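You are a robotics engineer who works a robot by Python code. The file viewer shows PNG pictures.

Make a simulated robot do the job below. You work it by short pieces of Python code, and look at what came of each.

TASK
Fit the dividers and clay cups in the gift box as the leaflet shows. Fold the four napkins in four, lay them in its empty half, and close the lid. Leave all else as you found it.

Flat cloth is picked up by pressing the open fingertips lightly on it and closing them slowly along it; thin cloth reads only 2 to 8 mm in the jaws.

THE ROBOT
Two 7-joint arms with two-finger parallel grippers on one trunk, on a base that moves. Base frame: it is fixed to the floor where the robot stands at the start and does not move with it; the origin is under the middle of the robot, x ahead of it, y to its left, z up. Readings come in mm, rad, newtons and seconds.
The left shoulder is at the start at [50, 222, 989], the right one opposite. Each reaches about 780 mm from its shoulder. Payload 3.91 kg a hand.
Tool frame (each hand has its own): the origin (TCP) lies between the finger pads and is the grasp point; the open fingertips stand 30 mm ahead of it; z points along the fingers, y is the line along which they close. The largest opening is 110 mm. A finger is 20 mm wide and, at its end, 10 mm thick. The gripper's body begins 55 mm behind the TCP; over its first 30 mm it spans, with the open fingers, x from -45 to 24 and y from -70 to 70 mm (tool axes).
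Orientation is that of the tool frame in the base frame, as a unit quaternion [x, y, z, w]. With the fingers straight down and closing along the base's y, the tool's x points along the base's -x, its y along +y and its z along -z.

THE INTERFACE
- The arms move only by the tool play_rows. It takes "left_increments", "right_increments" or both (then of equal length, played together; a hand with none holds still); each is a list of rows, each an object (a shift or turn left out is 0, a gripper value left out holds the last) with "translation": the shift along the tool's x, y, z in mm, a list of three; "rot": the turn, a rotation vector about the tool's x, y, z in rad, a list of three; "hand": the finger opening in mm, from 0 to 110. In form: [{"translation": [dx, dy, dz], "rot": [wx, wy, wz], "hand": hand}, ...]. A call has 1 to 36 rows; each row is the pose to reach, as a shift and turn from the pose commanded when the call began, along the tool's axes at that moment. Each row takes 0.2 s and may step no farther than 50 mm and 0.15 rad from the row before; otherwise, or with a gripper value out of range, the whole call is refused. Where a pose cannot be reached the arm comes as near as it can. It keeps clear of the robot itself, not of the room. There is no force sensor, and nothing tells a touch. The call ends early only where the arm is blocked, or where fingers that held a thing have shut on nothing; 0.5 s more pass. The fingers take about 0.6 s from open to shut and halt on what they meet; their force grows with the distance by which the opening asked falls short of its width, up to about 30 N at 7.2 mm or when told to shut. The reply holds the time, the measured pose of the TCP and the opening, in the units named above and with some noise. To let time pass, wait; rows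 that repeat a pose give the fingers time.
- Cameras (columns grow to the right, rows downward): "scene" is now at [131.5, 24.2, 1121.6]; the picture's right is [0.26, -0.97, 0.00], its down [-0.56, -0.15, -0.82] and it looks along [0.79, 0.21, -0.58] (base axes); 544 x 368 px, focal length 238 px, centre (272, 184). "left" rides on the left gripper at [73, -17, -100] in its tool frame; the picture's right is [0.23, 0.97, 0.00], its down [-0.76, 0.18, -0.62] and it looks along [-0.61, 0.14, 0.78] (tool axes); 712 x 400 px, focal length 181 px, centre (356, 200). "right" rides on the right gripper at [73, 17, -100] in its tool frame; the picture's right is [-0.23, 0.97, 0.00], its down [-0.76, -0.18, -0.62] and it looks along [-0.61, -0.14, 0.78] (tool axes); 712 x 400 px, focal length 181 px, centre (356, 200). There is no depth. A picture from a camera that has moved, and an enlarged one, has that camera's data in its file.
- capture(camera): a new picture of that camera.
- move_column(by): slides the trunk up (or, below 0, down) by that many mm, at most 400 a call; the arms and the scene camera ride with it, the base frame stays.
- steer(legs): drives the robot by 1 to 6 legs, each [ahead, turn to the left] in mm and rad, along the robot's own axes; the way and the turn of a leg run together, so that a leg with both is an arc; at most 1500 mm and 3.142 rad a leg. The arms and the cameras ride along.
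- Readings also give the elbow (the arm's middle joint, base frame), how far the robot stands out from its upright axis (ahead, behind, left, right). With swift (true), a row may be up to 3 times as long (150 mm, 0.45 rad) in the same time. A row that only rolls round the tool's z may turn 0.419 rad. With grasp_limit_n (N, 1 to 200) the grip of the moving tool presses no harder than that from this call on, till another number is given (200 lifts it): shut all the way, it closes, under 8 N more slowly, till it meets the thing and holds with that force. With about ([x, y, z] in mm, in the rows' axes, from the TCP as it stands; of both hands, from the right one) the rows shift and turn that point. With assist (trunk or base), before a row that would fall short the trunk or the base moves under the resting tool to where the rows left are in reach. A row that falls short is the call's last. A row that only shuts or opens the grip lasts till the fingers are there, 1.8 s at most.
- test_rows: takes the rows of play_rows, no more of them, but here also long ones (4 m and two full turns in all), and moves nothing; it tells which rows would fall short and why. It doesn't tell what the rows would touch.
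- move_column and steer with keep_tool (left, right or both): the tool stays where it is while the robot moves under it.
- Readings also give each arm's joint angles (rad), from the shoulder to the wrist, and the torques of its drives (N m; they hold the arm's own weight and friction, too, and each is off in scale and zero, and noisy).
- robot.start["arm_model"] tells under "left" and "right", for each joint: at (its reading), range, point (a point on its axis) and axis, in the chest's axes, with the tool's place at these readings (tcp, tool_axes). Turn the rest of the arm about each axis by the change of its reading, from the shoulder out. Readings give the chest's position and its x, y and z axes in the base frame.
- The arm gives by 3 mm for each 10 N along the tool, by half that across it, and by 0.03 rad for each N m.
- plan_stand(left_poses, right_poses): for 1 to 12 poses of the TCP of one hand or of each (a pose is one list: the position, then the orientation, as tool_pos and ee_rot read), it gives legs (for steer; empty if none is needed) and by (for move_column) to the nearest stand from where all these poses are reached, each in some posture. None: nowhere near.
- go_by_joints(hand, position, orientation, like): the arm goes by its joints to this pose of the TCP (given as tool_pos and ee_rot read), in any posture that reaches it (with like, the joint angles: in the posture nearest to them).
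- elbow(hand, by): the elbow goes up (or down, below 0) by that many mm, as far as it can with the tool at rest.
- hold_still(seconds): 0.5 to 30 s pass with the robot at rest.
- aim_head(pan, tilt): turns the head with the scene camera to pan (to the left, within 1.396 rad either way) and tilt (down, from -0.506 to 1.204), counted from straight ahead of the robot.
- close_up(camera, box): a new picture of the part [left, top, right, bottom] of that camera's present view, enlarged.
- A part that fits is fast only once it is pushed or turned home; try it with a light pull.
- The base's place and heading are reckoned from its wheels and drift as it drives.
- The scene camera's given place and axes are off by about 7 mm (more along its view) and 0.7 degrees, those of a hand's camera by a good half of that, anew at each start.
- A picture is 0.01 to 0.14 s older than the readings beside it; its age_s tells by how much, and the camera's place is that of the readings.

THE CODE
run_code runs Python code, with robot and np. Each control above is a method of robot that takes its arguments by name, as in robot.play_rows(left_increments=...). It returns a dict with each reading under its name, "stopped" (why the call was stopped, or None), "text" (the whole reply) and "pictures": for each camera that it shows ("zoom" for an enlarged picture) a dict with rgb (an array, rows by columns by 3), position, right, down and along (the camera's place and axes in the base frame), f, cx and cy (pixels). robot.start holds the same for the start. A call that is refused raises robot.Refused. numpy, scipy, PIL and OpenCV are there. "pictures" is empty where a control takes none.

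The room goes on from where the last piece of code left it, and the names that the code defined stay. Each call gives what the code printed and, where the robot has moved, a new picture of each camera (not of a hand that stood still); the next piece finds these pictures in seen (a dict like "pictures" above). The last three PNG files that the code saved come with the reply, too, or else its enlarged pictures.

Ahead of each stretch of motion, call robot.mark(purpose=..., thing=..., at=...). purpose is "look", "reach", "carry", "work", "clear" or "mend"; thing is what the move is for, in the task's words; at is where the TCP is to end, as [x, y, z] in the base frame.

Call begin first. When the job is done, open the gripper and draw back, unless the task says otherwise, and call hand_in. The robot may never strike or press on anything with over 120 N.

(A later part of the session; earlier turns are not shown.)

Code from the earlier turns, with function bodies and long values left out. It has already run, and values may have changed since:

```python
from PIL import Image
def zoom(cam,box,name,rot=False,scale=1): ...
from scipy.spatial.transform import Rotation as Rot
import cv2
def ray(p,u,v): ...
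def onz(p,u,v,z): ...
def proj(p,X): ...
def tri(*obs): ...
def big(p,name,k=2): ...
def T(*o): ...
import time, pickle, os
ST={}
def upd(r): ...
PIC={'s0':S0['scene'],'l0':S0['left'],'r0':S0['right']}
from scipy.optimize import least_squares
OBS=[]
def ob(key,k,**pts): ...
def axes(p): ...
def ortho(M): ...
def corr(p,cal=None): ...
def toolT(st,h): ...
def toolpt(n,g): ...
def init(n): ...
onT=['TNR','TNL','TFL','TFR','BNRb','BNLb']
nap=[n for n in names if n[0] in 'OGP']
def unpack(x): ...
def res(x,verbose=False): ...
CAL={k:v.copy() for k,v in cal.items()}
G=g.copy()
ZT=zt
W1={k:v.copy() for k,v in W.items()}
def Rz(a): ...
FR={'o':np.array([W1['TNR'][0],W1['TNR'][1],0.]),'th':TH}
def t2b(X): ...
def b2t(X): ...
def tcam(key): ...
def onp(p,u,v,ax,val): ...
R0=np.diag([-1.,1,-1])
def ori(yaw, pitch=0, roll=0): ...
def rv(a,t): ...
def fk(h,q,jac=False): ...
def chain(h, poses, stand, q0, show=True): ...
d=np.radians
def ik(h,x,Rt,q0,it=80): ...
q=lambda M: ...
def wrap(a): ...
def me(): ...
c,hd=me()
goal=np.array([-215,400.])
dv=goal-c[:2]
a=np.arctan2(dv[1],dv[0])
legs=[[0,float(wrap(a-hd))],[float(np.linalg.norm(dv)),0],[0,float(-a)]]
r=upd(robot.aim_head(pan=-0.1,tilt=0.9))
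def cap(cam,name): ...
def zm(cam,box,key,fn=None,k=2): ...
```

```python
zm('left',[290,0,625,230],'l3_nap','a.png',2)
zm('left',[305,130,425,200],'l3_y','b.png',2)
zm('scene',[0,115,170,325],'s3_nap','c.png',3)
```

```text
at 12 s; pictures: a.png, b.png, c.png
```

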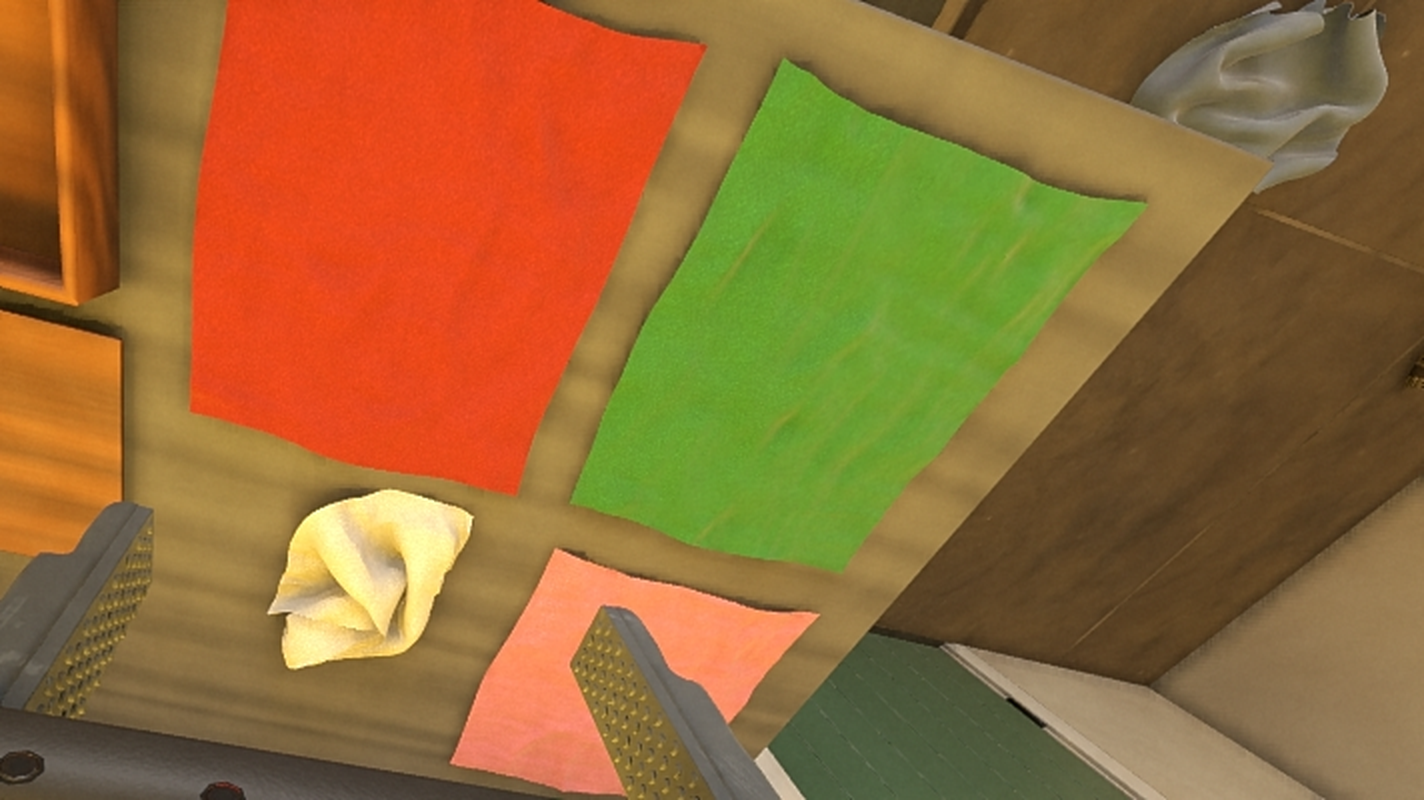

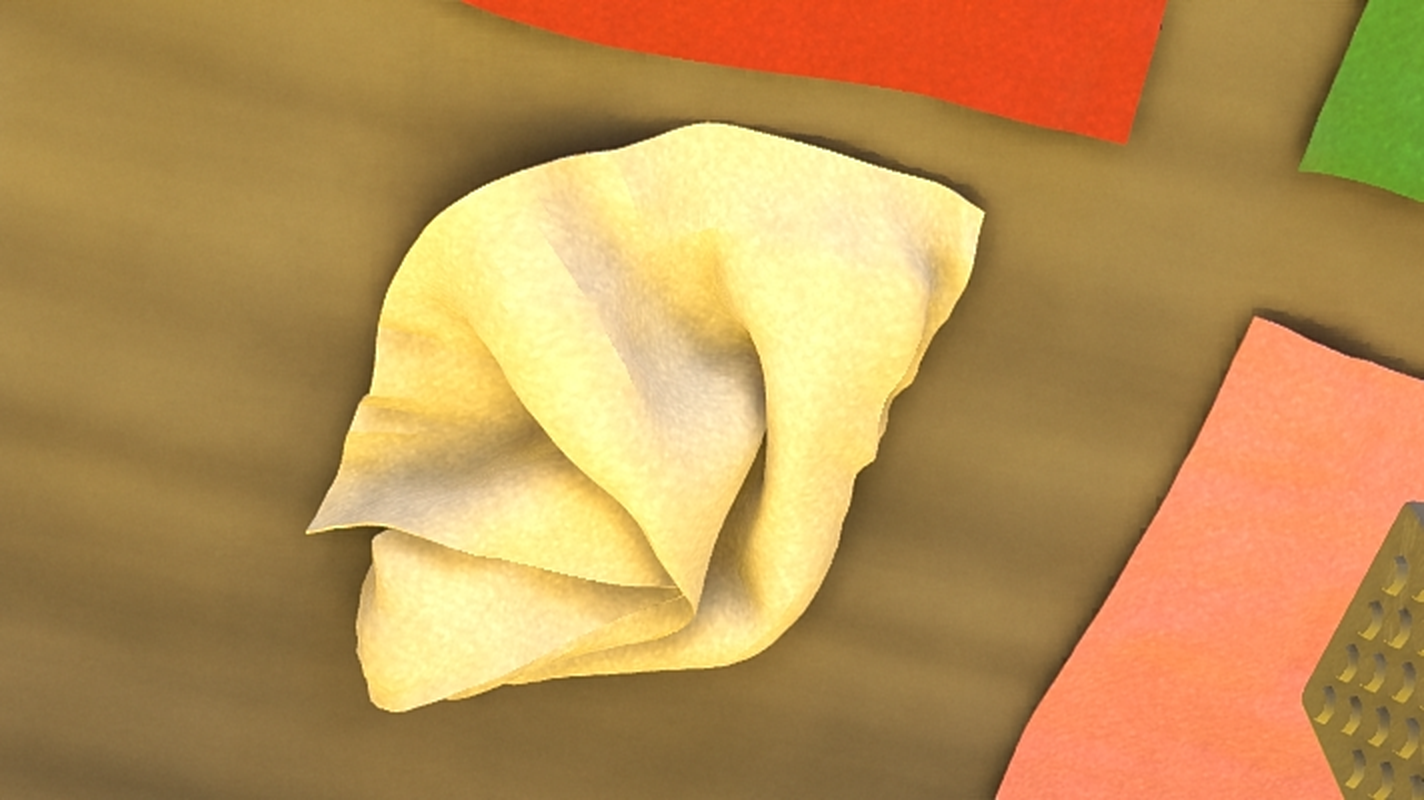

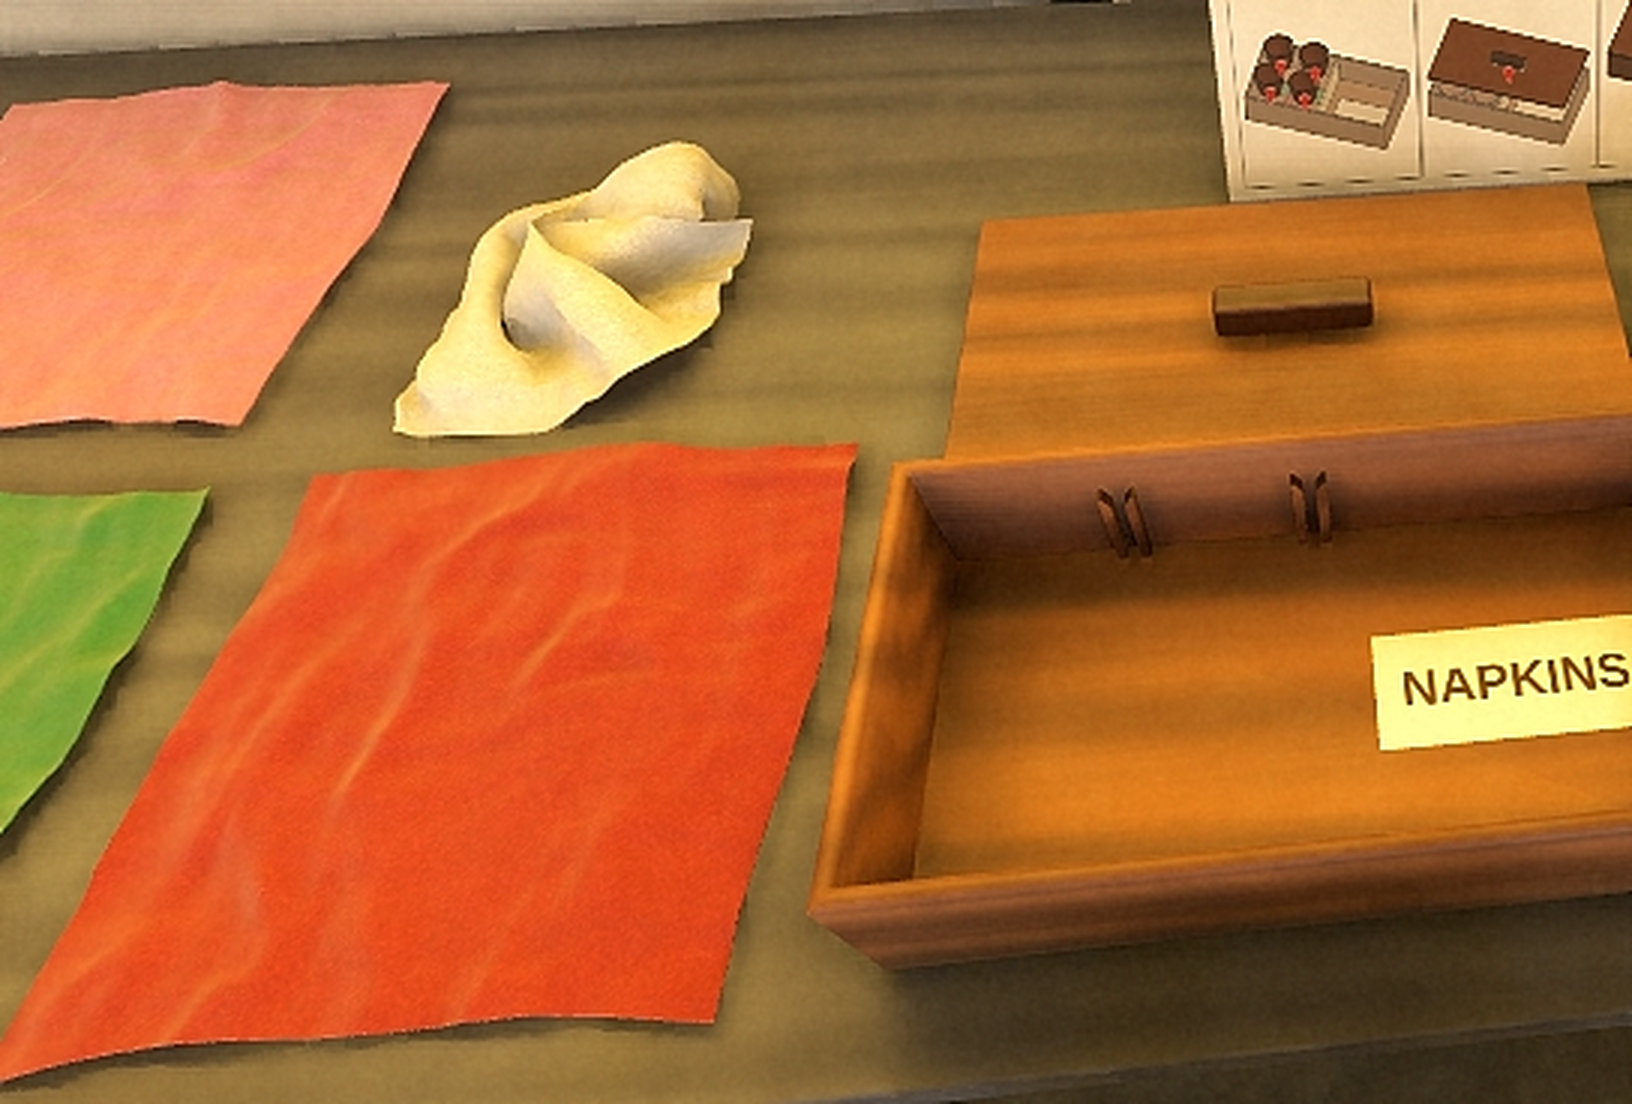

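```python
ob('s3_box',3,LFL=(901,562),LFR=(1310,525),LNR=(1348,689),LNL=(915,732),BFLi=(279,445),BFRi=(1334,362),BNLb=(175,1061),BNRb=(1494,922),OFR=(132,270),DGLb=(1376,159),RLl=(491,339),RLr=(547,335),RMl=(780,317),RMr=(834,313))
ob('s3_cups',3,TNR=(1335,1043),LFL=(41,690),LFR=(380,659),LNR=(411,795),LNL=(53,830),BNRb=(528,987),DTL=(401,82),DTR=(762,63),DRL=(420,186),DRR=(796,166),DGL=(454,280),DGR=(837,256),KFR=(307,129))
ob('r3_box',2,LNR=(299,347),LNL=(633,246),LFL=(662,423),LFR=(353,511),BFRi=(360,675),BFLi=(1172,466),KNR=(386,761),KNL=(1197,565),OFR=(1297,633),RMr=(737,604),RMl=(777,595),RLr=(971,546),RLl=(1010,536))
ob('r3_cups',2,TNR=(134,96),LNR=(778,210),LNL=(1022,136),LFL=(1044,266),LFR=(817,329),KNR=(842,512),KFR=(926,754),DGR=(572,669),DGL=(816,613),DRR=(613,738),DRL=(840,694),DTL=(865,768))
ob('l3_box',2,LFL=(858,80),KNR=(562,263),KNL=(1366,463),KFR=(738,659),DRR=(66,402),DRL=(503,500),DTR=(129,535),DTL=(541,619),DGL=(428,370))
ob('l3_nap',2,ONL=(707,45),OFL=(517,495),OFR=(190,410),GNR=(783,58),GNL=(1146,203),GFL=(843,573),GFR=(569,502),PNR=(556,548),PNL=(820,613),PFR=(450,764),TNL=(1275,163),KNL=(122,340),YA=(474,516),YB=(267,614))
ob('s3_nap',3,PFR=(450,83),PNR=(240,426),GFR=(210,488),OFL=(311,476),OFR=(858,444),ONR=(714,1023),KFL=(982,221),LFL=(1371,637),LNL=(1381,750),BNLb=(888,968),YA=(393,431),YB=(752,220))
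ob('s1_box',3,KFL=(740,84),RLl=(672,319),RMl=(901,376),RLr=(711,328),RMr=(941,383))
ob('s1_nap',3,YA=(1166,505),YB=(1522,435))
ob('s1_cups',3,DTL=(623,53),DRL=(591,150),DGL=(568,229))
STAND={}
for k,p in PIC.items(): p['stand']=1 if k[1]=='3' else 0
FRS={0:np.array([FR['o'][0],FR['o'][1],FR['th']]),1:np.array([FR['o'][0],FR['o'][1],FR['th']])}
WT={n:b2t(v) for n,v in W1.items()}
def tcam(key,cal=None,frs=None,nz=None):
    p=PIC[key] if isinstance(key,str) else key
    c=(cal or CAL)[p['cam']]
    if nz is not None: c=c+nz
    if 'M0' not in p: p['M0']=ortho(axes(p))
    M=p['M0'];pos=np.array(p['position'],float)+M@c[:3];M=M@Rot.from_rotvec(c[3:]).as_matrix()
    f=(frs or FRS)[p['stand']];Z=rv([0,0,1],f[2])
    M=Z.T@M
    return dict(position=(pos-[f[0],f[1],0])@Z,right=M[:,0],down=M[:,1],along=M[:,2],f=p['f'],cx=p['cx'],cy=p['cy'],rgb=p['rgb'])
def grp(k): return k.split('_')[0]
def BA(verbose=True):
    global CAL,G,ZT,FRS,WT,NZ
    nm=sorted({o[1] for o in OBS if o[1][1]!='_'});keys=sorted({o[0] for o in OBS});grs=sorted({grp(k) for k in keys});sts=sorted({PIC[k]['stand'] for k in keys}-{0})
    for n in nm:
        if n not in WT:
            oo=[(tcam(k),u,v) for k,m,u,v in OBS if m==n];WT[n]=tri(*oo)[0] if len(oo)>1 else onz(*oo[0],790)
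    ix={n:i for i,n in enumerate(nm)};by={k:[o for o in OBS if o[0]==k] for k in keys}
    a1=26+3*len(sts);a2=a1+6*len(grs)
    def un(x):
        frs=dict(FRS);frs.update({s_:x[26+3*i:29+3*i] for i,s_ in enumerate(sts)})
        return {'scene':x[0:6],'left':x[6:12],'right':x[12:18]},x[18:25],x[25],frs,dict(zip(grs,x[a1:a2].reshape(-1,6))),x[a2:].reshape(-1,3)
    def rs(x,vb=False):
        cal,g,zt,frs,nz,W=un(x);r=[]
        for k in keys:
            p=tcam(k,cal,frs,nz[grp(k)]);X=[]
            for _,n,u,v in by[k]:
                if n[1]=='_':
                    t,M=toolT(PIC[k]['st'],'left' if n[0]=='L' else 'right');f=frs[PIC[k]['stand']]
                    X.append((t+M@toolpt(n,g)-[f[0],f[1],0])@rv([0,0,1],f[2]))
                else: X.append(W[ix[n]])
            e=proj(p,X)-np.array([o[2:] for o in by[k]]);sig=max(0.6,p['f']*0.0012)
            if vb:
                for o,ee in zip(by[k],e):
                    if np.abs(ee).max()>2.3*sig: print(k,o[1],ee)
            r.append((e/sig).ravel())
        for c in cal:
            sp,sr=(6,0.012) if c=='scene' else (4,0.007)
            r+=[cal[c][:3]/sp,cal[c][3:]/sr]
        for k in grs: r+=[nz[k][:3]/0.4,nz[k][3:]/0.001]
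        r.append([(g[4]-10)/0.7,(g[5]-55)/0.5,(g[6]-30)/0.5])
        r.append([(W[ix[n]][2]-zt)/0.5 for n in onT]+[(W[ix[n]][2]-zt-3)/3 for n in nap])
        return np.concatenate(r)
    x0=np.concatenate([CAL['scene'],CAL['left'],CAL['right'],G,[ZT]]+[FRS[s_] for s_ in sts]+[np.zeros(6*len(grs))]+[WT[n] for n in nm])
    so=least_squares(rs,x0,loss='soft_l1',x_scale='jac',max_nfev=15)
    cal,G,ZT,FRS,NZ,W=un(so.x);CAL=cal;WT.update({n:W[ix[n]] for n in nm})
    rr=rs(so.x,True);print('rms',np.sqrt(np.mean(rr**2)).round(2),'ZT',round(ZT,1),G)
    for c in CAL: print(c,CAL[c][:3],np.degrees(CAL[c][3:]).round(2).tolist())
    print({k:(v[:2],round(np.degrees(v[2]),2)) for k,v in FRS.items()})
    if verbose:
        for n in nm: print(n,WT[n],end='; ')
t0=time.time();BA();print(time.time()-t0)
```

```text
l0 TNL [1.4 1.4]
l1_g L_mf [-0.5  1.5]
r0 PFR [-1.5  0.5]
r1_b BNLb [-1.9 -0.3]
r3_cups DGL [-3.6  3.6]
rms 0.71 ZT 779.1 [ 22.6  25.2  45.9 -63.1   9.5  55.5  30. ]
scene [-0.2  4.6  9.7] [-0.45, 0.7, -0.25]
left [-3.7  3.3 -9.3] [0.08, -0.23, 0.15]
right [0.7 3.  2.2] [-0.15, -0.02, -0.07]
{0: (array([ 480. , -176.6]), np.float64(-7.17)), 1: (array([ 477.4, -174.3]), np.float64(-6.97))}
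BFLi [209.6 574.3 784.3]; BFLt [220.2 582.  851.7]; BFRi [209.7 250.9 782.1]; BFRt [212.  246.1 857.3]; BNLb [ 41.1 580.2 779.2]; BNLt [ 41.9 580.1 854.6]; BNRb [ 41.1 245.9 779.6]; BNRt [ 42.8 246.7 854.8]; DGL [285.9 222.  833.6]; DGLb [284.7 221.4 785.8]; DGR [283.3  69.  834.6]; DGRb [283.7  68.4 784.7]; DRL [335.6 222.9 834.2]; DRR [334.   65.8 833.5]; DTL [385.5 222.3 845.2]; DTR [384.3  65.4 845.6]; GFL [ 284.  1170.3  782.5]; GFR [279.1 921.4 785. ]; GNL [  33.2 1175.1  784.7]; GNR [ 28.4 927.9 783.8]; KFL [420.8 586.5 786.8]; KFR [418.9 249.1 789.7]; KNL [243.9 585.2 787.5]; KNR [243.8 250.3 788.3]; LFL [153.7 391.4 784.7]; LFR [153.9 270.7 785.1]; LNL [103.6 391.4 784.4]; LNR [103.6 270.9 785.4]; OFL [284.2 880.5 782.4]; OFR [280.5 630.5 781. ]; ONL [ 32.9 886.1 781.2]; ONR [ 27.9 637.  782.6]; PFR [571.5 921.4 783.2]; PNL [ 322.6 1176.4  784.4]; PNR [318.6 928.7 781.1]; RLl [208.9 501.8 833.4]; RLr [208.7 487.7 833.9]; RMl [209.  420.4 833.2]; RMr [208.2 405.7 834.9]; TFL [ 623.7 1232.6  779.1]; TFR [623.2  -0.5 779.1]; TNL [   0.  1234.4  778.5]; TNR [ -0.5  -0.1 778.7]; YA [308.2 853.9 781.6]; YB [426.8 707.7 793.4]; 2.3229949474334717
at 12 s; pictures: none, as the robot has not moved
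```

```python
from scipy.spatial.transform import Slerp
CUR=1
def t2b(X):
    f=FRS[CUR];return np.array([f[0],f[1],0])+np.asarray(X,float)@Rz(f[2]).T
def b2t(X):
    f=FRS[CUR];return (np.asarray(X,float)-[f[0],f[1],0])@Rz(f[2])
def me():
    c=b2t(ST['chest position']);ax=np.array(ST['chest axes'][0]);return c,np.arctan2(ax[1],ax[0])-FRS[CUR][2]
def cap(cam,name):
    r=robot.capture(camera=cam);upd(r)
    p=r['pictures'][cam];p['st']=dict(ST);p['cam']=cam;p['stand']=CUR;PIC[name]=p
    return p
def zm(cam,box,key,fn=None,k=2):
    W_,H_=(544,368) if cam=='scene' else (712,400)
    box=[max(0,box[0]),max(0,box[1]),min(W_,box[2]),min(H_,box[3])]
    r=robot.close_up(camera=cam,box=[int(round(b)) for b in box]);upd(r)
    p=r['pictures']['zoom'];p['st']=dict(ST);p['cam']=cam;p['stand']=CUR;PIC[key]=p
    if fn: big(p,fn,k)
    return p
def zat(cam,pts,key,fn=None,k=None,m=8):
    # enlarged picture that holds these table-frame points
    cap(cam,'tmp');uv=proj(tcam('tmp'),np.atleast_2d(pts));lo=uv.min(0)-m;hi=uv.max(0)+m
    return zm(cam,[lo[0],lo[1],hi[0],hi[1]],key,fn,k or (3 if cam=='scene' else 2))
def pose(h):
    t,M=toolT(ST,h);return b2t(t),Rz(FRS[CUR][2]).T@M
def ypr(M):
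    a=Rot.from_matrix(M@R0.T).as_euler('ZYX');return np.degrees([a[0],-a[1],a[2]])
def show():
    for h in('left','right'):
        x,M=pose(h);print(h,x,'ypr',ypr(M),'w',ST[h+'_gripper_width'],'q',np.round(ST[h+'_joint angles'],2).tolist())
    print('t',ST['time_s'],'chest',me()[0],'stopped',ST['stopped'])
def wp(x=None,R=None,g=None,v=200,w=0.6,T=None): return dict(x=None if x is None else np.array(x,float),R=R,g=g,v=v,w=w,T=T)
def timeline(h,wps):
    x,M=pose(h);X=[x];Q=[M];Gs=[None];Ts=[]
    for w in wps:
        x1=X[-1] if w['x'] is None else w['x'];M1=Q[-1] if w['R'] is None else w['R']
        ang=Rot.from_matrix(M1@Q[-1].T).magnitude()
        Ts.append(max(w['T'] or 0,np.linalg.norm(x1-X[-1])/w['v'],ang/w['w'],0.02));X.append(x1);Q.append(M1);Gs.append(w['g'])
    return X,Q,Gs,Ts
def sample(tl,Ts,sm):
    X,Q,Gs,_=tl;tk=np.concatenate([[0],np.cumsum(Ts)]);n=max(1,int(np.ceil((tk[-1]+sm)/0.2-1e-6)));k=(n*0.2-sm)/tk[-1];tk=tk*k
    sl=Slerp(tk,Rot.from_matrix(np.array(Q)));X=np.array(X);out=[]
    for i in range(1,n+1):
        tt=np.clip(i*0.2-np.linspace(0,sm,9),0,tk[-1])
        x=np.array([np.interp(tt,tk,X[:,j]).mean() for j in range(3)]);M=sl(tt).mean().as_matrix()
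        g=None
        for j in range(1,len(tk)):
            if Gs[j] is not None and i*0.2-sm>=tk[j-1]+1e-6: g=Gs[j]
        out.append((x,M,g))
    return out
def torows(h,pts):
    x0,M0=pose(h);rows=[]
    for x,M,g in pts:
        r={'translation':[round(float(a),2) for a in (x-x0)@M0],'rot':[round(float(a),4) for a in Rot.from_matrix(M0.T@M).as_rotvec()]}
        if g is not None: r['hand']=float(g)
        rows.append(r)
    return rows
def plan(L=None,R=None,sm=0.4):
    tls={h:timeline(h,w) for h,w in(('left',L),('right',R)) if w}
    if len(tls)==2 and len(L)==len(R):
        Ts=np.maximum(tls['left'][3],tls['right'][3]);pts={h:sample(tls[h],Ts,sm) for h in tls}
    else:
        pts={h:sample(tls[h],tls[h][3],sm) for h in tls};n=max(len(p) for p in pts.values())
        for h in pts: pts[h]+= [pts[h][-1]]*(n-len(pts[h]))
    return pts
def test(L=None,R=None,sm=0.4):
    pts=plan(L,R,sm);kw={h+'_increments':torows(h,p) for h,p in pts.items()}
    r=robot.test_rows(**kw);print(len(list(pts.values())[0]),'rows:',r['text'][:600]);return r
def play(pts,**kw):
    kw.update({h+'_increments':torows(h,p) for h,p in pts.items()})
    r=upd(robot.play_rows(**kw))
    if r['stopped']: print('STOPPED',r['stopped'])
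    for h,p in pts.items():
        x,M=pose(h);e=x-p[-1][0];a=np.degrees(Rot.from_matrix(M@p[-1][1].T).magnitude())
        if np.linalg.norm(e)>1.5 or a>0.8: print(h,'off by',e,round(a,1),'deg')
    return r
def go(L=None,R=None,sm=0.4,**kw): return play(plan(L,R,sm),**kw)
def grip(L=None,R=None,n=1,**kw):
    for h,g in(('left',L),('right',R)):
        if g is not None: kw[h+'_increments']=[{'hand':float(g)}]*n
    r=upd(robot.play_rows(**kw));print('width',ST['left_gripper_width'],ST['right_gripper_width'],r['stopped']);return r
def mark(purpose,thing,x): robot.mark(purpose=purpose,thing=thing,at=[round(float(a),1) for a in t2b(x)])
def draw(key,lines,fn,k=2,rot=False):
    p=tcam(key);im=cv2.resize(p['rgb'],None,fx=k,fy=k,interpolation=cv2.INTER_CUBIC)
    for ln in lines:
        uv=(proj(p,np.atleast_2d(ln))*k-0.5)
        if len(uv)==1: cv2.drawMarker(im,tuple(int(round(a)) for a in uv[0]),(0,255,255),cv2.MARKER_CROSS,14,1)
        else: cv2.polylines(im,[np.round(uv*16).astype(np.int32)],False,(0,255,255),1,cv2.LINE_AA,4)
    Image.fromarray(im[::-1,::-1] if rot else im).save(fn)
def TT(*o): return tri(*[(tcam(k),u/kk,v/kk) for k,kk,u,v in o])
print('leaflet TL',TT(('s3_leaf',3,158,88),('s1_leaf',3,313,45)))
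print('leaflet BL',onz(tcam('s3_leaf'),257/3,1050/3,ZT),'BR',TT(('s1_leaf',3,1296,1068),('l3_box',2,288,577)))
show()
TAN=np.array([384.9,143.85,850.]);RT=ori(d(-90.45))
test(R=[wp([370,160,965],RT,26),wp(TAN+[0,0,70]),wp(TAN,v=80)]);
```

```text
leaflet TL (array([ 575.5,  450.6, 1043.6]), array([0.4, 0.4]))
leaflet BL [431.2 451.1 779.1] BR (array([428.1,  30.9, 783.3]), array([0.5, 0.5]))
left [ 209.   743.6 1149.9] ypr [0.2 0.1 0. ] w 110.0 q [-0.46, 2.25, 0.54, 1.71, 2.16, -1.48, 0.45]
right [ 193.1  367.7 1164.8] ypr [0.2 0.1 0.1] w 110.0 q [2.09, 0.35, -1.68, 1.63, -1.08, 1.62, -1.87]
t 12.4 chest [-208.7  404.4 1188.8] stopped None
21 rows: every row is in reach
at 12 s; pictures: scene
```

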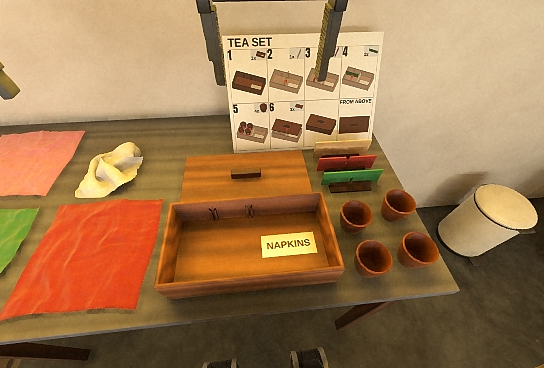

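```python
mark('reach','tan divider',TAN)
go(R=[wp([375,155,965],RT,26),wp(TAN+[0,0,50],v=130)]);show()
zat('right',[[385,60,850],[385,230,850],[280,230,780],[280,60,780],[430,230,780]],'r4_a','a.png')
zat('right',[[41,246,855],[215,246,855],[41,420,855],[215,420,855],[41,250,780]],'r4_b','b.png')
zat('scene',[[385,60,850],[385,230,920],[280,230,780],[280,60,780],[385,100,950]],'s4_a','c.png')
```

```text
left [ 209.   743.7 1149.8] ypr [0.2 0.1 0. ] w 110.0 q [-0.46, 2.25, 0.54, 1.71, 2.16, -1.48, 0.45]
right [384.3 143.7 899.7] ypr [-90.6  -0.2  -0.2] w 26.1 q [1.56, 0.44, -2.0, 0.82, -1.26, 1.25, -1.23]
t 16.5 chest [-208.7  404.4 1188.3] stopped None
at 16 s; pictures: scene, right, a.png, b.png, c.png
```

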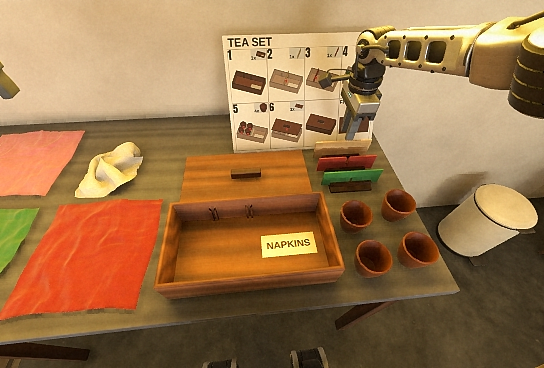

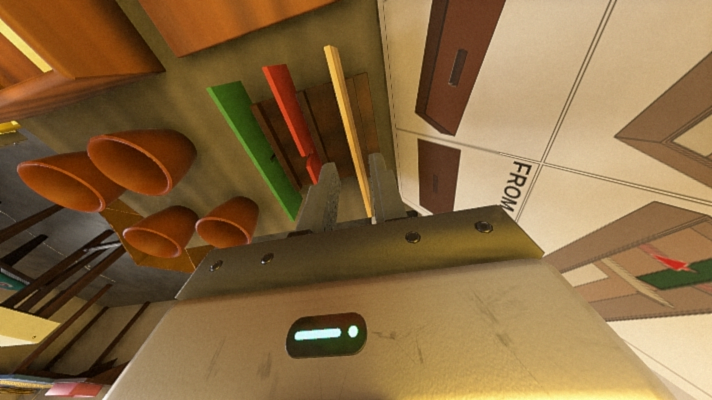

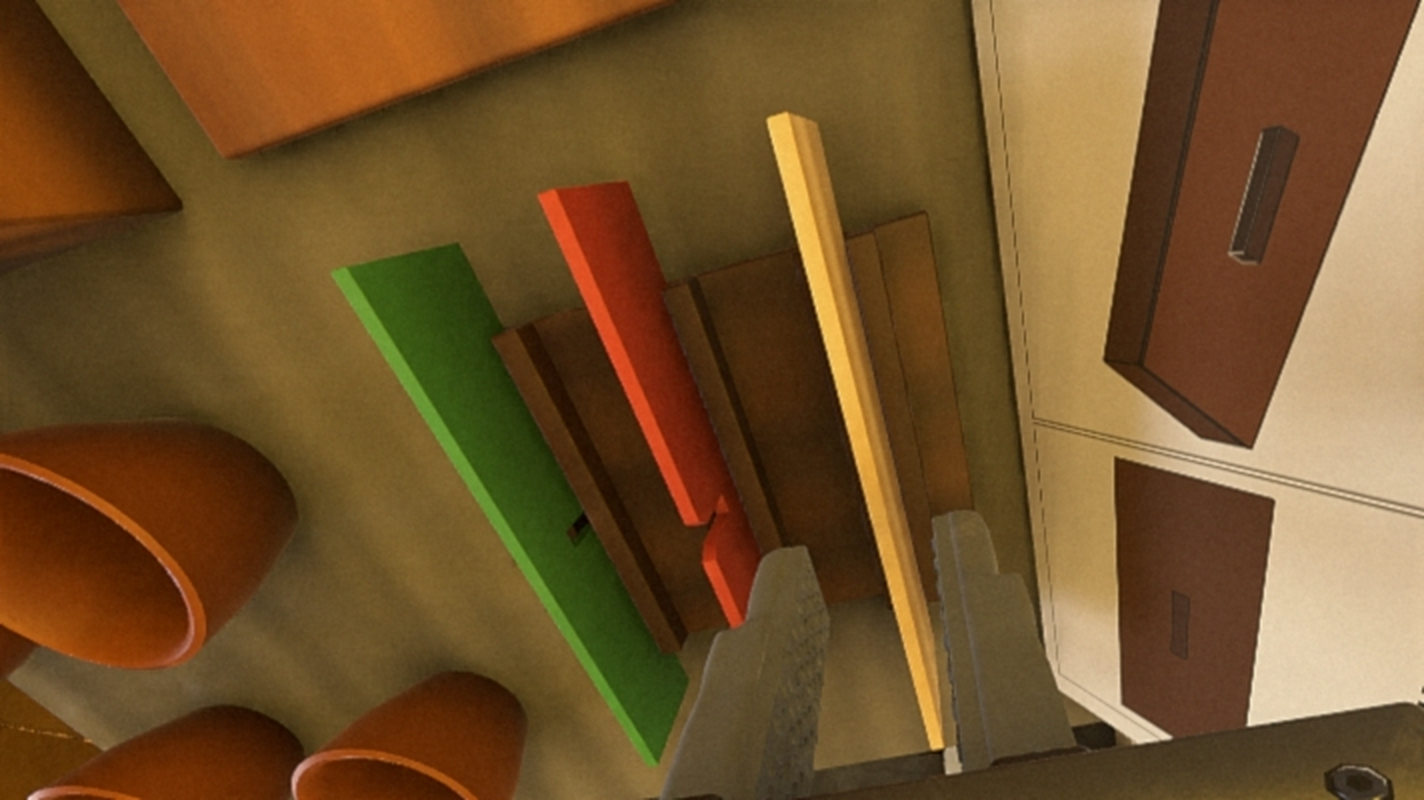

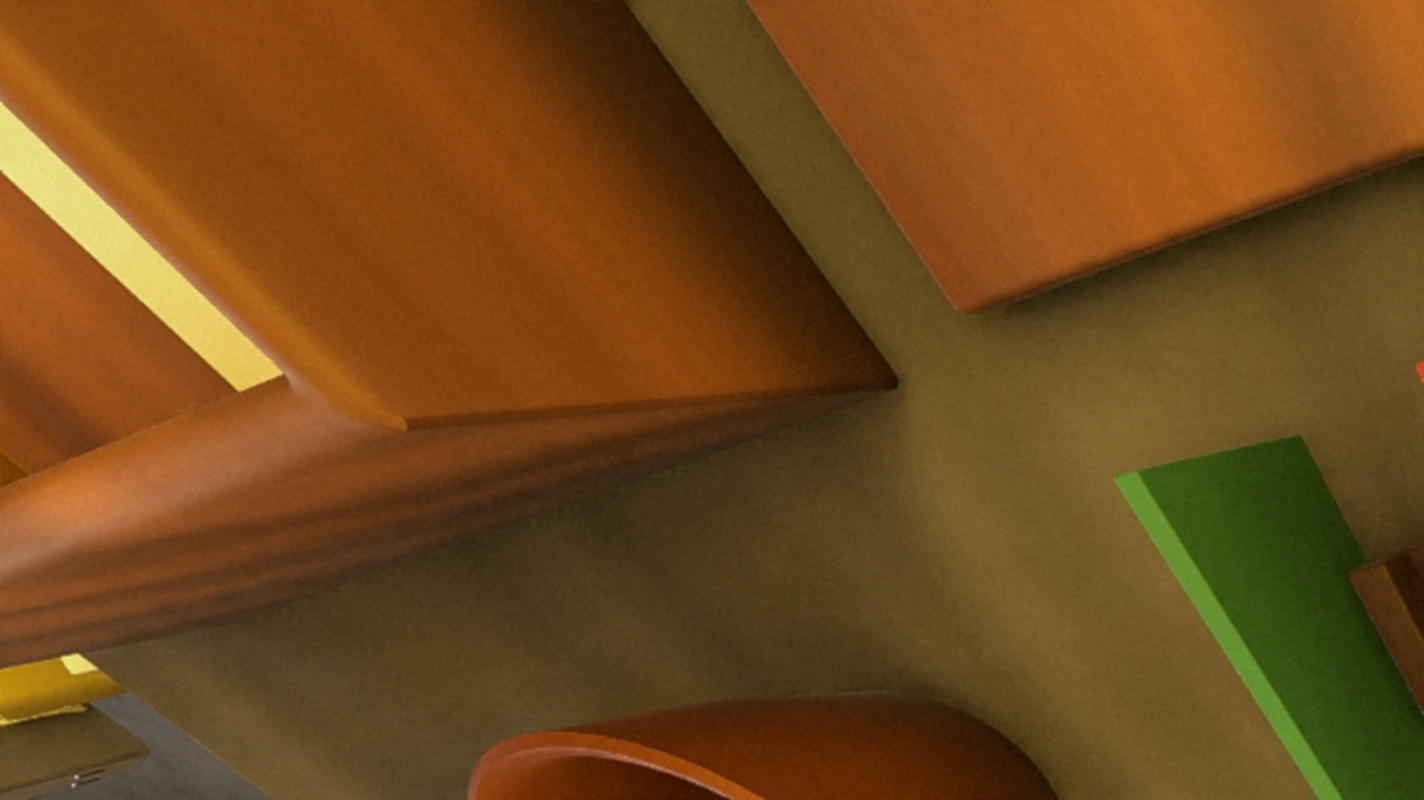

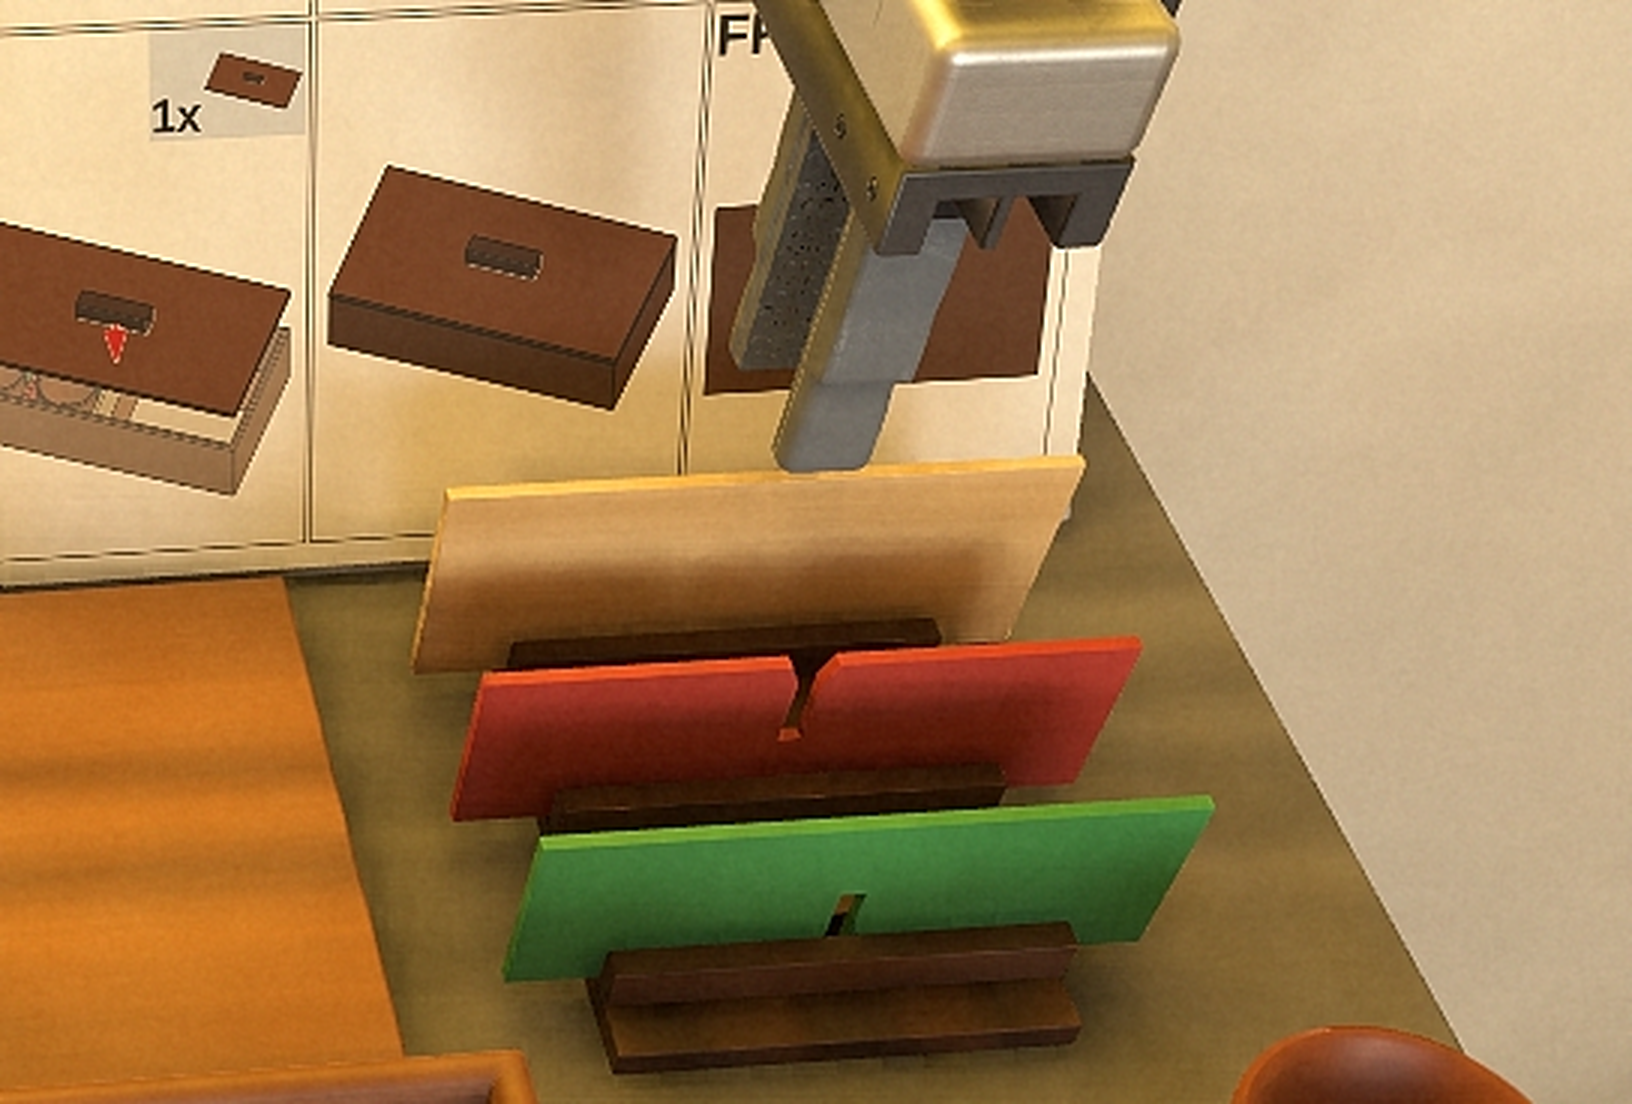

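```python
p=tcam('r4_a')
for n in('DTL','DTR','DRL','DGL','DGR','KNR'): print(n,proj(p,WT[n])*2)
ob('r4_a',2,DTL=(776,116),DTR=(936,749),DRL=(546,192),DGL=(339,271),DGR=(653,764),KNR=(226,156))
ob('s4_a',3,DTL=(448,494),DTR=(1082,461),DRL=(483,680),DRR=(1139,643),DGL=(541,844),DGR=(1212,802),DGLb=(502,980),KFR=(282,577))
OBS[:]=[o for o in OBS if not(o[0]=='r3_cups' and o[1]=='DGL')]
BA(False)
for n in('DTL','DTR','DRL','DRR','DGL','DGR','LFL','LNR','RMl','RMr','RLl','RLr'): print(n,WT[n])
print(NZ['r4'][:3],NZ['r4'][3:]*1000)
p=tcam('r4_a');print('thick',onz(p,767/2,119/2,845.4),onz(p,786/2,112/2,845.4),'bottom',onz(p,819/2,124/2,784.3))
print('box far right bottom',onz(tcam('r4_b'),897/2,385/2,ZT))
```

```text
DTL [787.4 117.8]
DTR [943.9 747.8]
DRL [555.6 193.2]
DGL [349.  266.4]
DGR [655.4 767.1]
KNR [238.3 159.6]
l0 TNL [1.5 1.5]
l1_g L_mf [-0.5  1.6]
r0 PFR [-1.5  0.6]
r1_b BNLb [-1.8 -0.4]
rms 0.6 ZT 779.8 [ 22.7  25.2  45.9 -63.2   9.5  55.6  30.1]
scene [-0.4  4.6  9.6] [-0.44, 0.71, -0.23]
left [-3.6  3.3 -9.6] [0.09, -0.27, 0.17]
right [0.9 3.  2. ] [-0.13, -0.01, -0.05]
{0: (array([ 480. , -176.6]), np.float64(-7.17)), 1: (array([ 477.7, -173.6]), np.float64(-6.97))}
DTL [384.  222.2 846.4]
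DTR [382.3  65.9 847. ]
DRL [334.4 222.7 835.2]
DRR [332.4  66.2 834.8]
DGL [284.6 221.2 834.8]
DGR [282.8  68.8 834.6]
LFL [152.9 391.  785.9]
LNR [102.9 270.8 786.3]
RMl [208.1 420.  834. ]
RMr [207.3 405.3 835.8]
RLl [208.  501.2 834.3]
RLr [207.8 487.2 834.8]
[ 0.2  0.1 -0. ] [-0.3  0.2 -0.1]
thick [382.  222.4 845.4] [385.6 222.5 845.4] bottom [386.3 222.3 784.3]
box far right bottom [214.3 246.2 779.8]
at 16 s; pictures: none, as the robot has not moved
```

```python
TAN=np.array([383.4,144.05,851.5]);RT=ori(d(-90.6))
mark('reach','tan divider',TAN)
go(R=[wp(TAN,RT,v=80)])
grip(R=0,grasp_limit_n=22);show();xg=pose('right')[0]
SL=np.array([127.9,412.65,851.5])
mark('carry','tan divider',SL)
if 1<ST['right_gripper_width']<6:
    go(R=[wp(TAN+[0,0,45],v=80),wp(TAN+[-8,8,105],v=160),wp(SL+[10,-12,112],ori(0)),wp(SL+[0,0,82],v=90)]);show()
    zat('right',[[41,380,855],[215,380,855],[41,450,855],[215,450,855],[215,412,930],[60,412,930],[41,412,780]],'r5_a','a.png')
    zat('scene',[[41,340,780],[215,480,855],[41,480,855],[215,412,940],[41,412,940]],'s5_a','b.png')
```

```text
width 110.0 3.1 None
left [ 208.8  743.  1149.8] ypr [0.2 0.1 0. ] w 110.0 q [-0.46, 2.25, 0.54, 1.71, 2.16, -1.48, 0.45]
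right [383.7 143.7 851.4] ypr [-90.6   0.4   0.3] w 3.1 q [1.45, 0.39, -2.0, 0.72, -1.28, 1.18, -1.26]
t 18.9 chest [-208.9  403.6 1188.3] stopped None
right off by [ 0.2 -0.7  1.5] 0.5 deg
left [ 208.7  742.7 1150.1] ypr [0.2 0.1 0. ] w 110.0 q [-0.46, 2.25, 0.54, 1.71, 2.16, -1.47, 0.45]
right [128.1 411.9 935. ] ypr [-0.1 -0.5  0.2] w 3.5 q [1.75, 0.19, -1.96, 1.9, -1.51, 1.17, -1.48]
t 23.8 chest [-209.   403.6 1190.3] stopped None
at 24 s; pictures: scene, right, a.png, b.png
```

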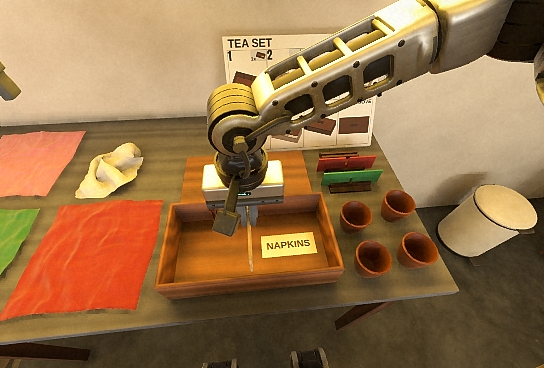

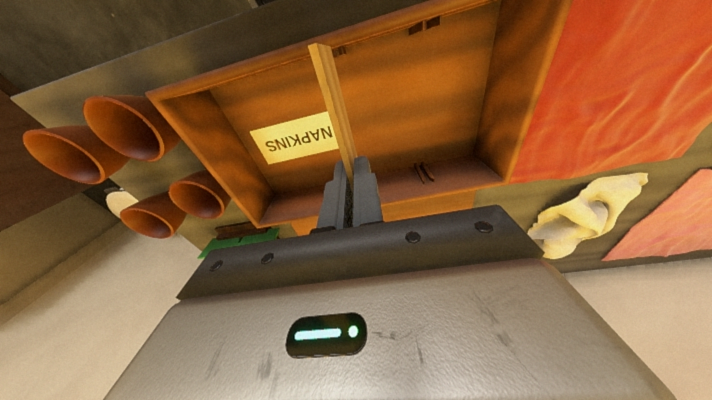

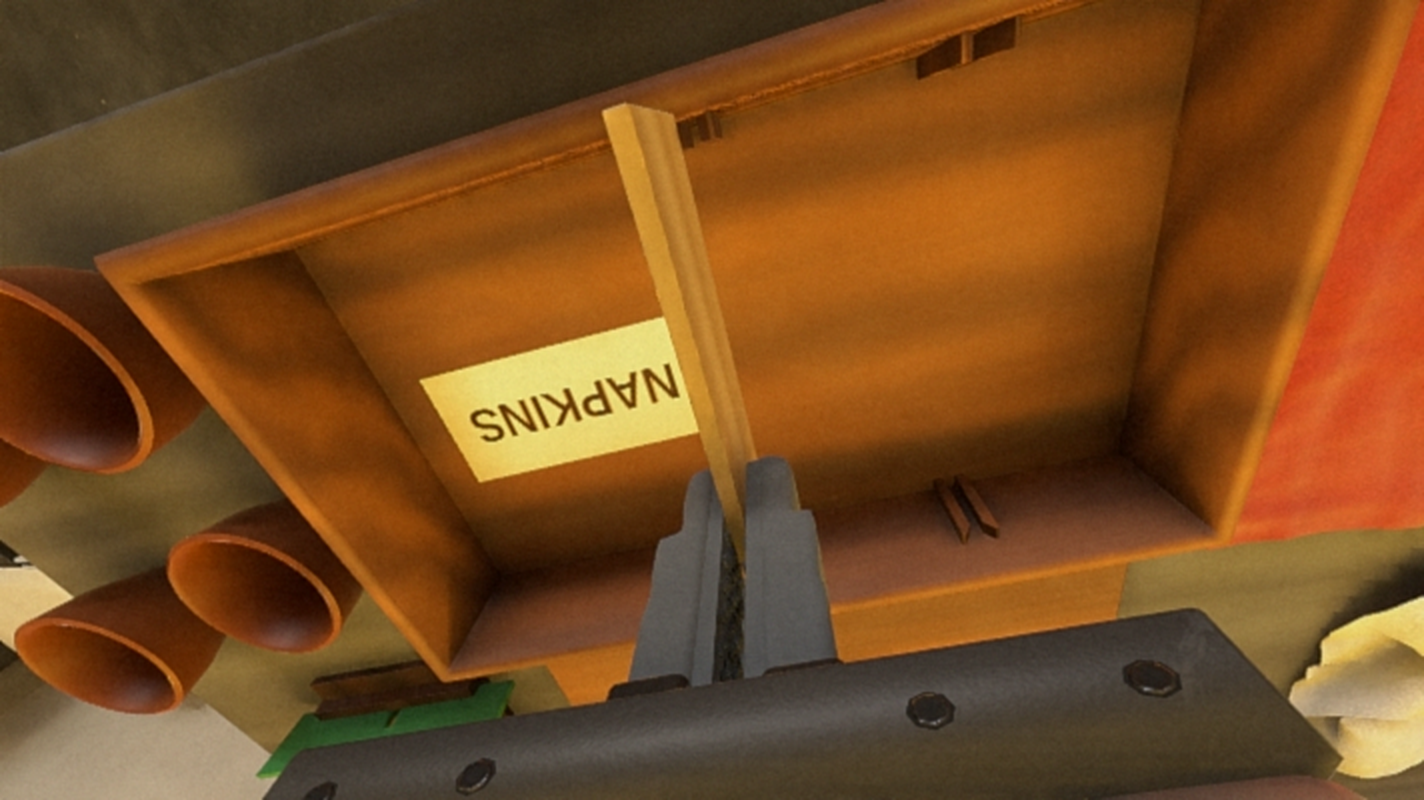

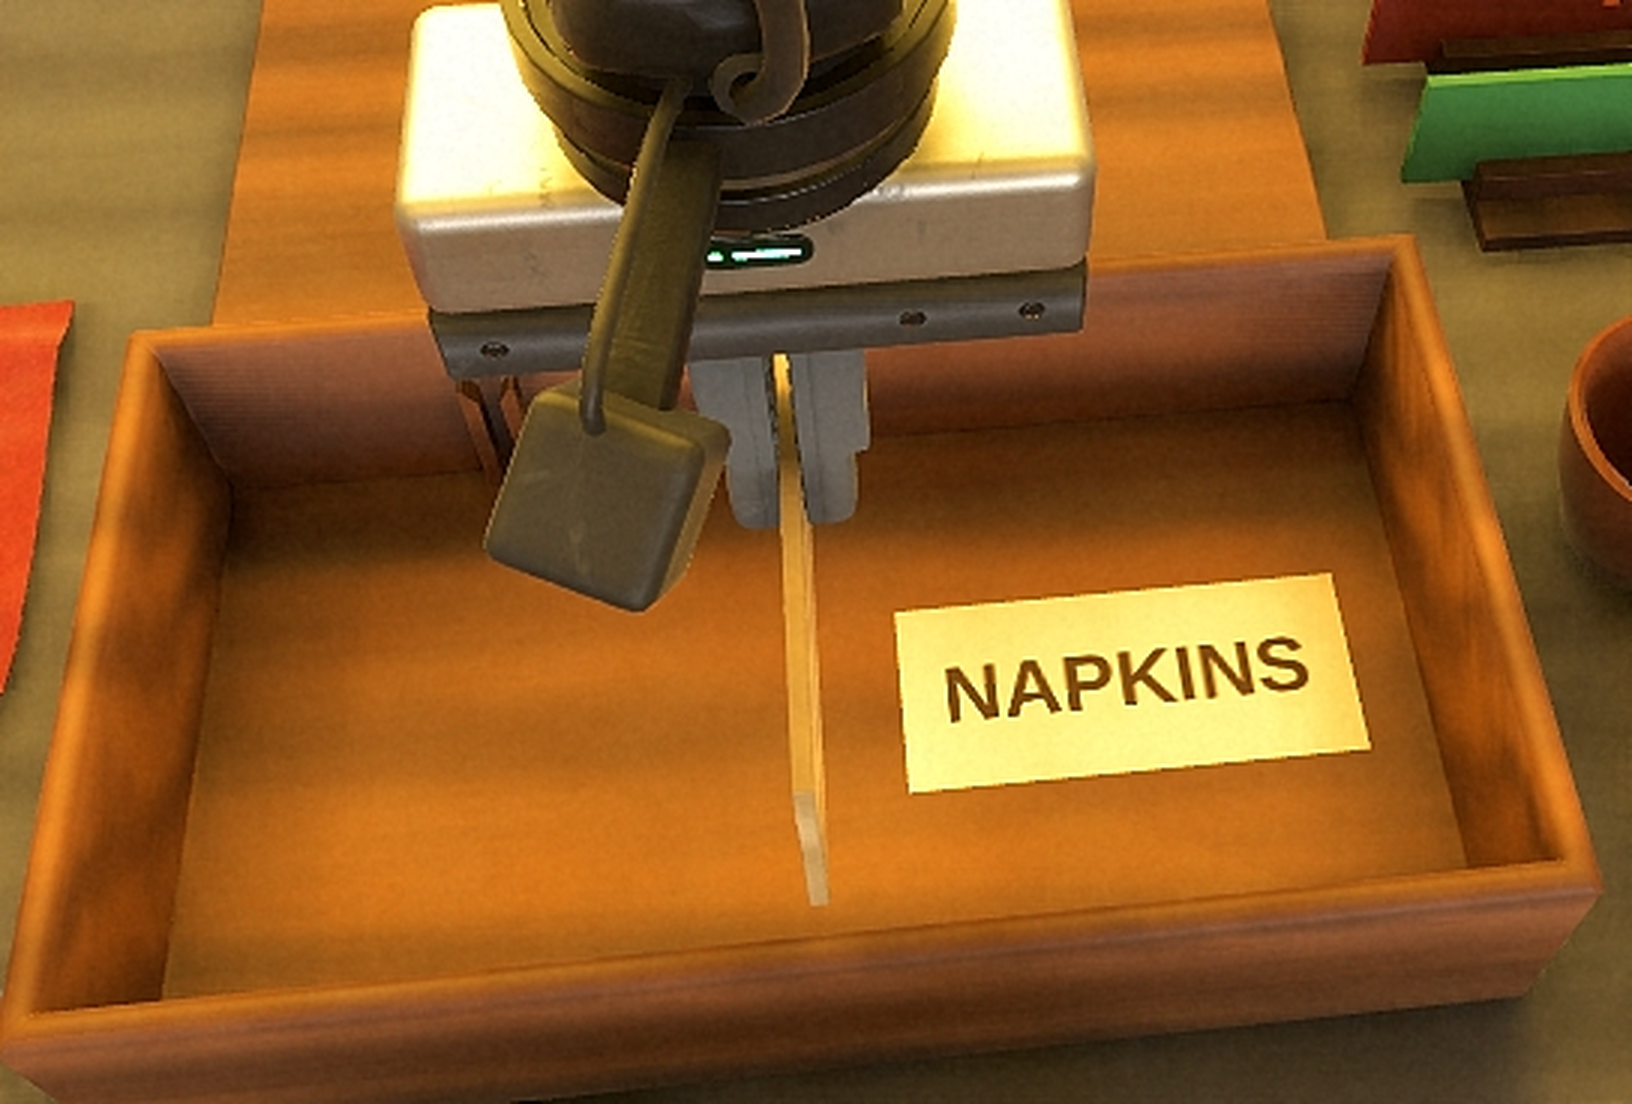

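```python
for k,kk,pts in[('r5_a',2,dict(LNR=(420,379),LFR=(479,483),RLr=(965,543),RLl=(999,537),BFLi=(1122,453),BFRi=(500,575))),('s5_a',3,dict(LFL=(894,612),LFR=(1331,573),LNR=(1370,748),LNL=(909,794),BFLi=(229,489),BFRi=(1351,398)))]:
    p=tcam(k)
    for n,uv in pts.items(): print(k,n,onz(p,uv[0]/kk,uv[1]/kk,WT[n][2])-WT[n])
x,M=pose('right')
def onplane(p,u,v,x0,n):
    o,dd=ray(p,u,v);return o+dd*((x0-o)@n)/(dd@n)
print('near end top',TT(('r5_a',2,614.5,107),('s5_a',3,803,792)),'bottom',TT(('r5_a',2,666,116),('s5_a',3,819,905)))
print('far top',onz(tcam('s5_a'),781/3,354/3,930))
zm('right',[300,30,400,75],'r5_b','a.png')
zm('right',[380,0,480,55],'r5_c','b.png')
```

```text
r5_a LNR [-0.4  1.5  0. ]
r5_a LFR [0.1 0.6 0. ]
r5_a RLr [-0.9  0.4  0. ]
r5_a RLl [-0.6  0.4  0. ]
r5_a BFLi [0.1 0.5 0. ]
r5_a BFRi [-0.9  0.8  0. ]
s5_a LFL [ 0.1 -0.   0. ]
s5_a LFR [-0.3  0.3  0. ]
s5_a LNR [-0.   0.4  0. ]
s5_a LNL [-0.2 -0.2  0. ]
s5_a BFLi [0.1 0.4 0. ]
s5_a BFRi [0.3 1.9 0. ]
near end top (array([ 49.9, 411.7, 931. ]), array([0.3, 0.3])) bottom (array([ 49. , 412.1, 871.2]), array([0.3, 0.3]))
far top [144.9 411.8 930. ]
at 24 s; pictures: a.png, b.png
```

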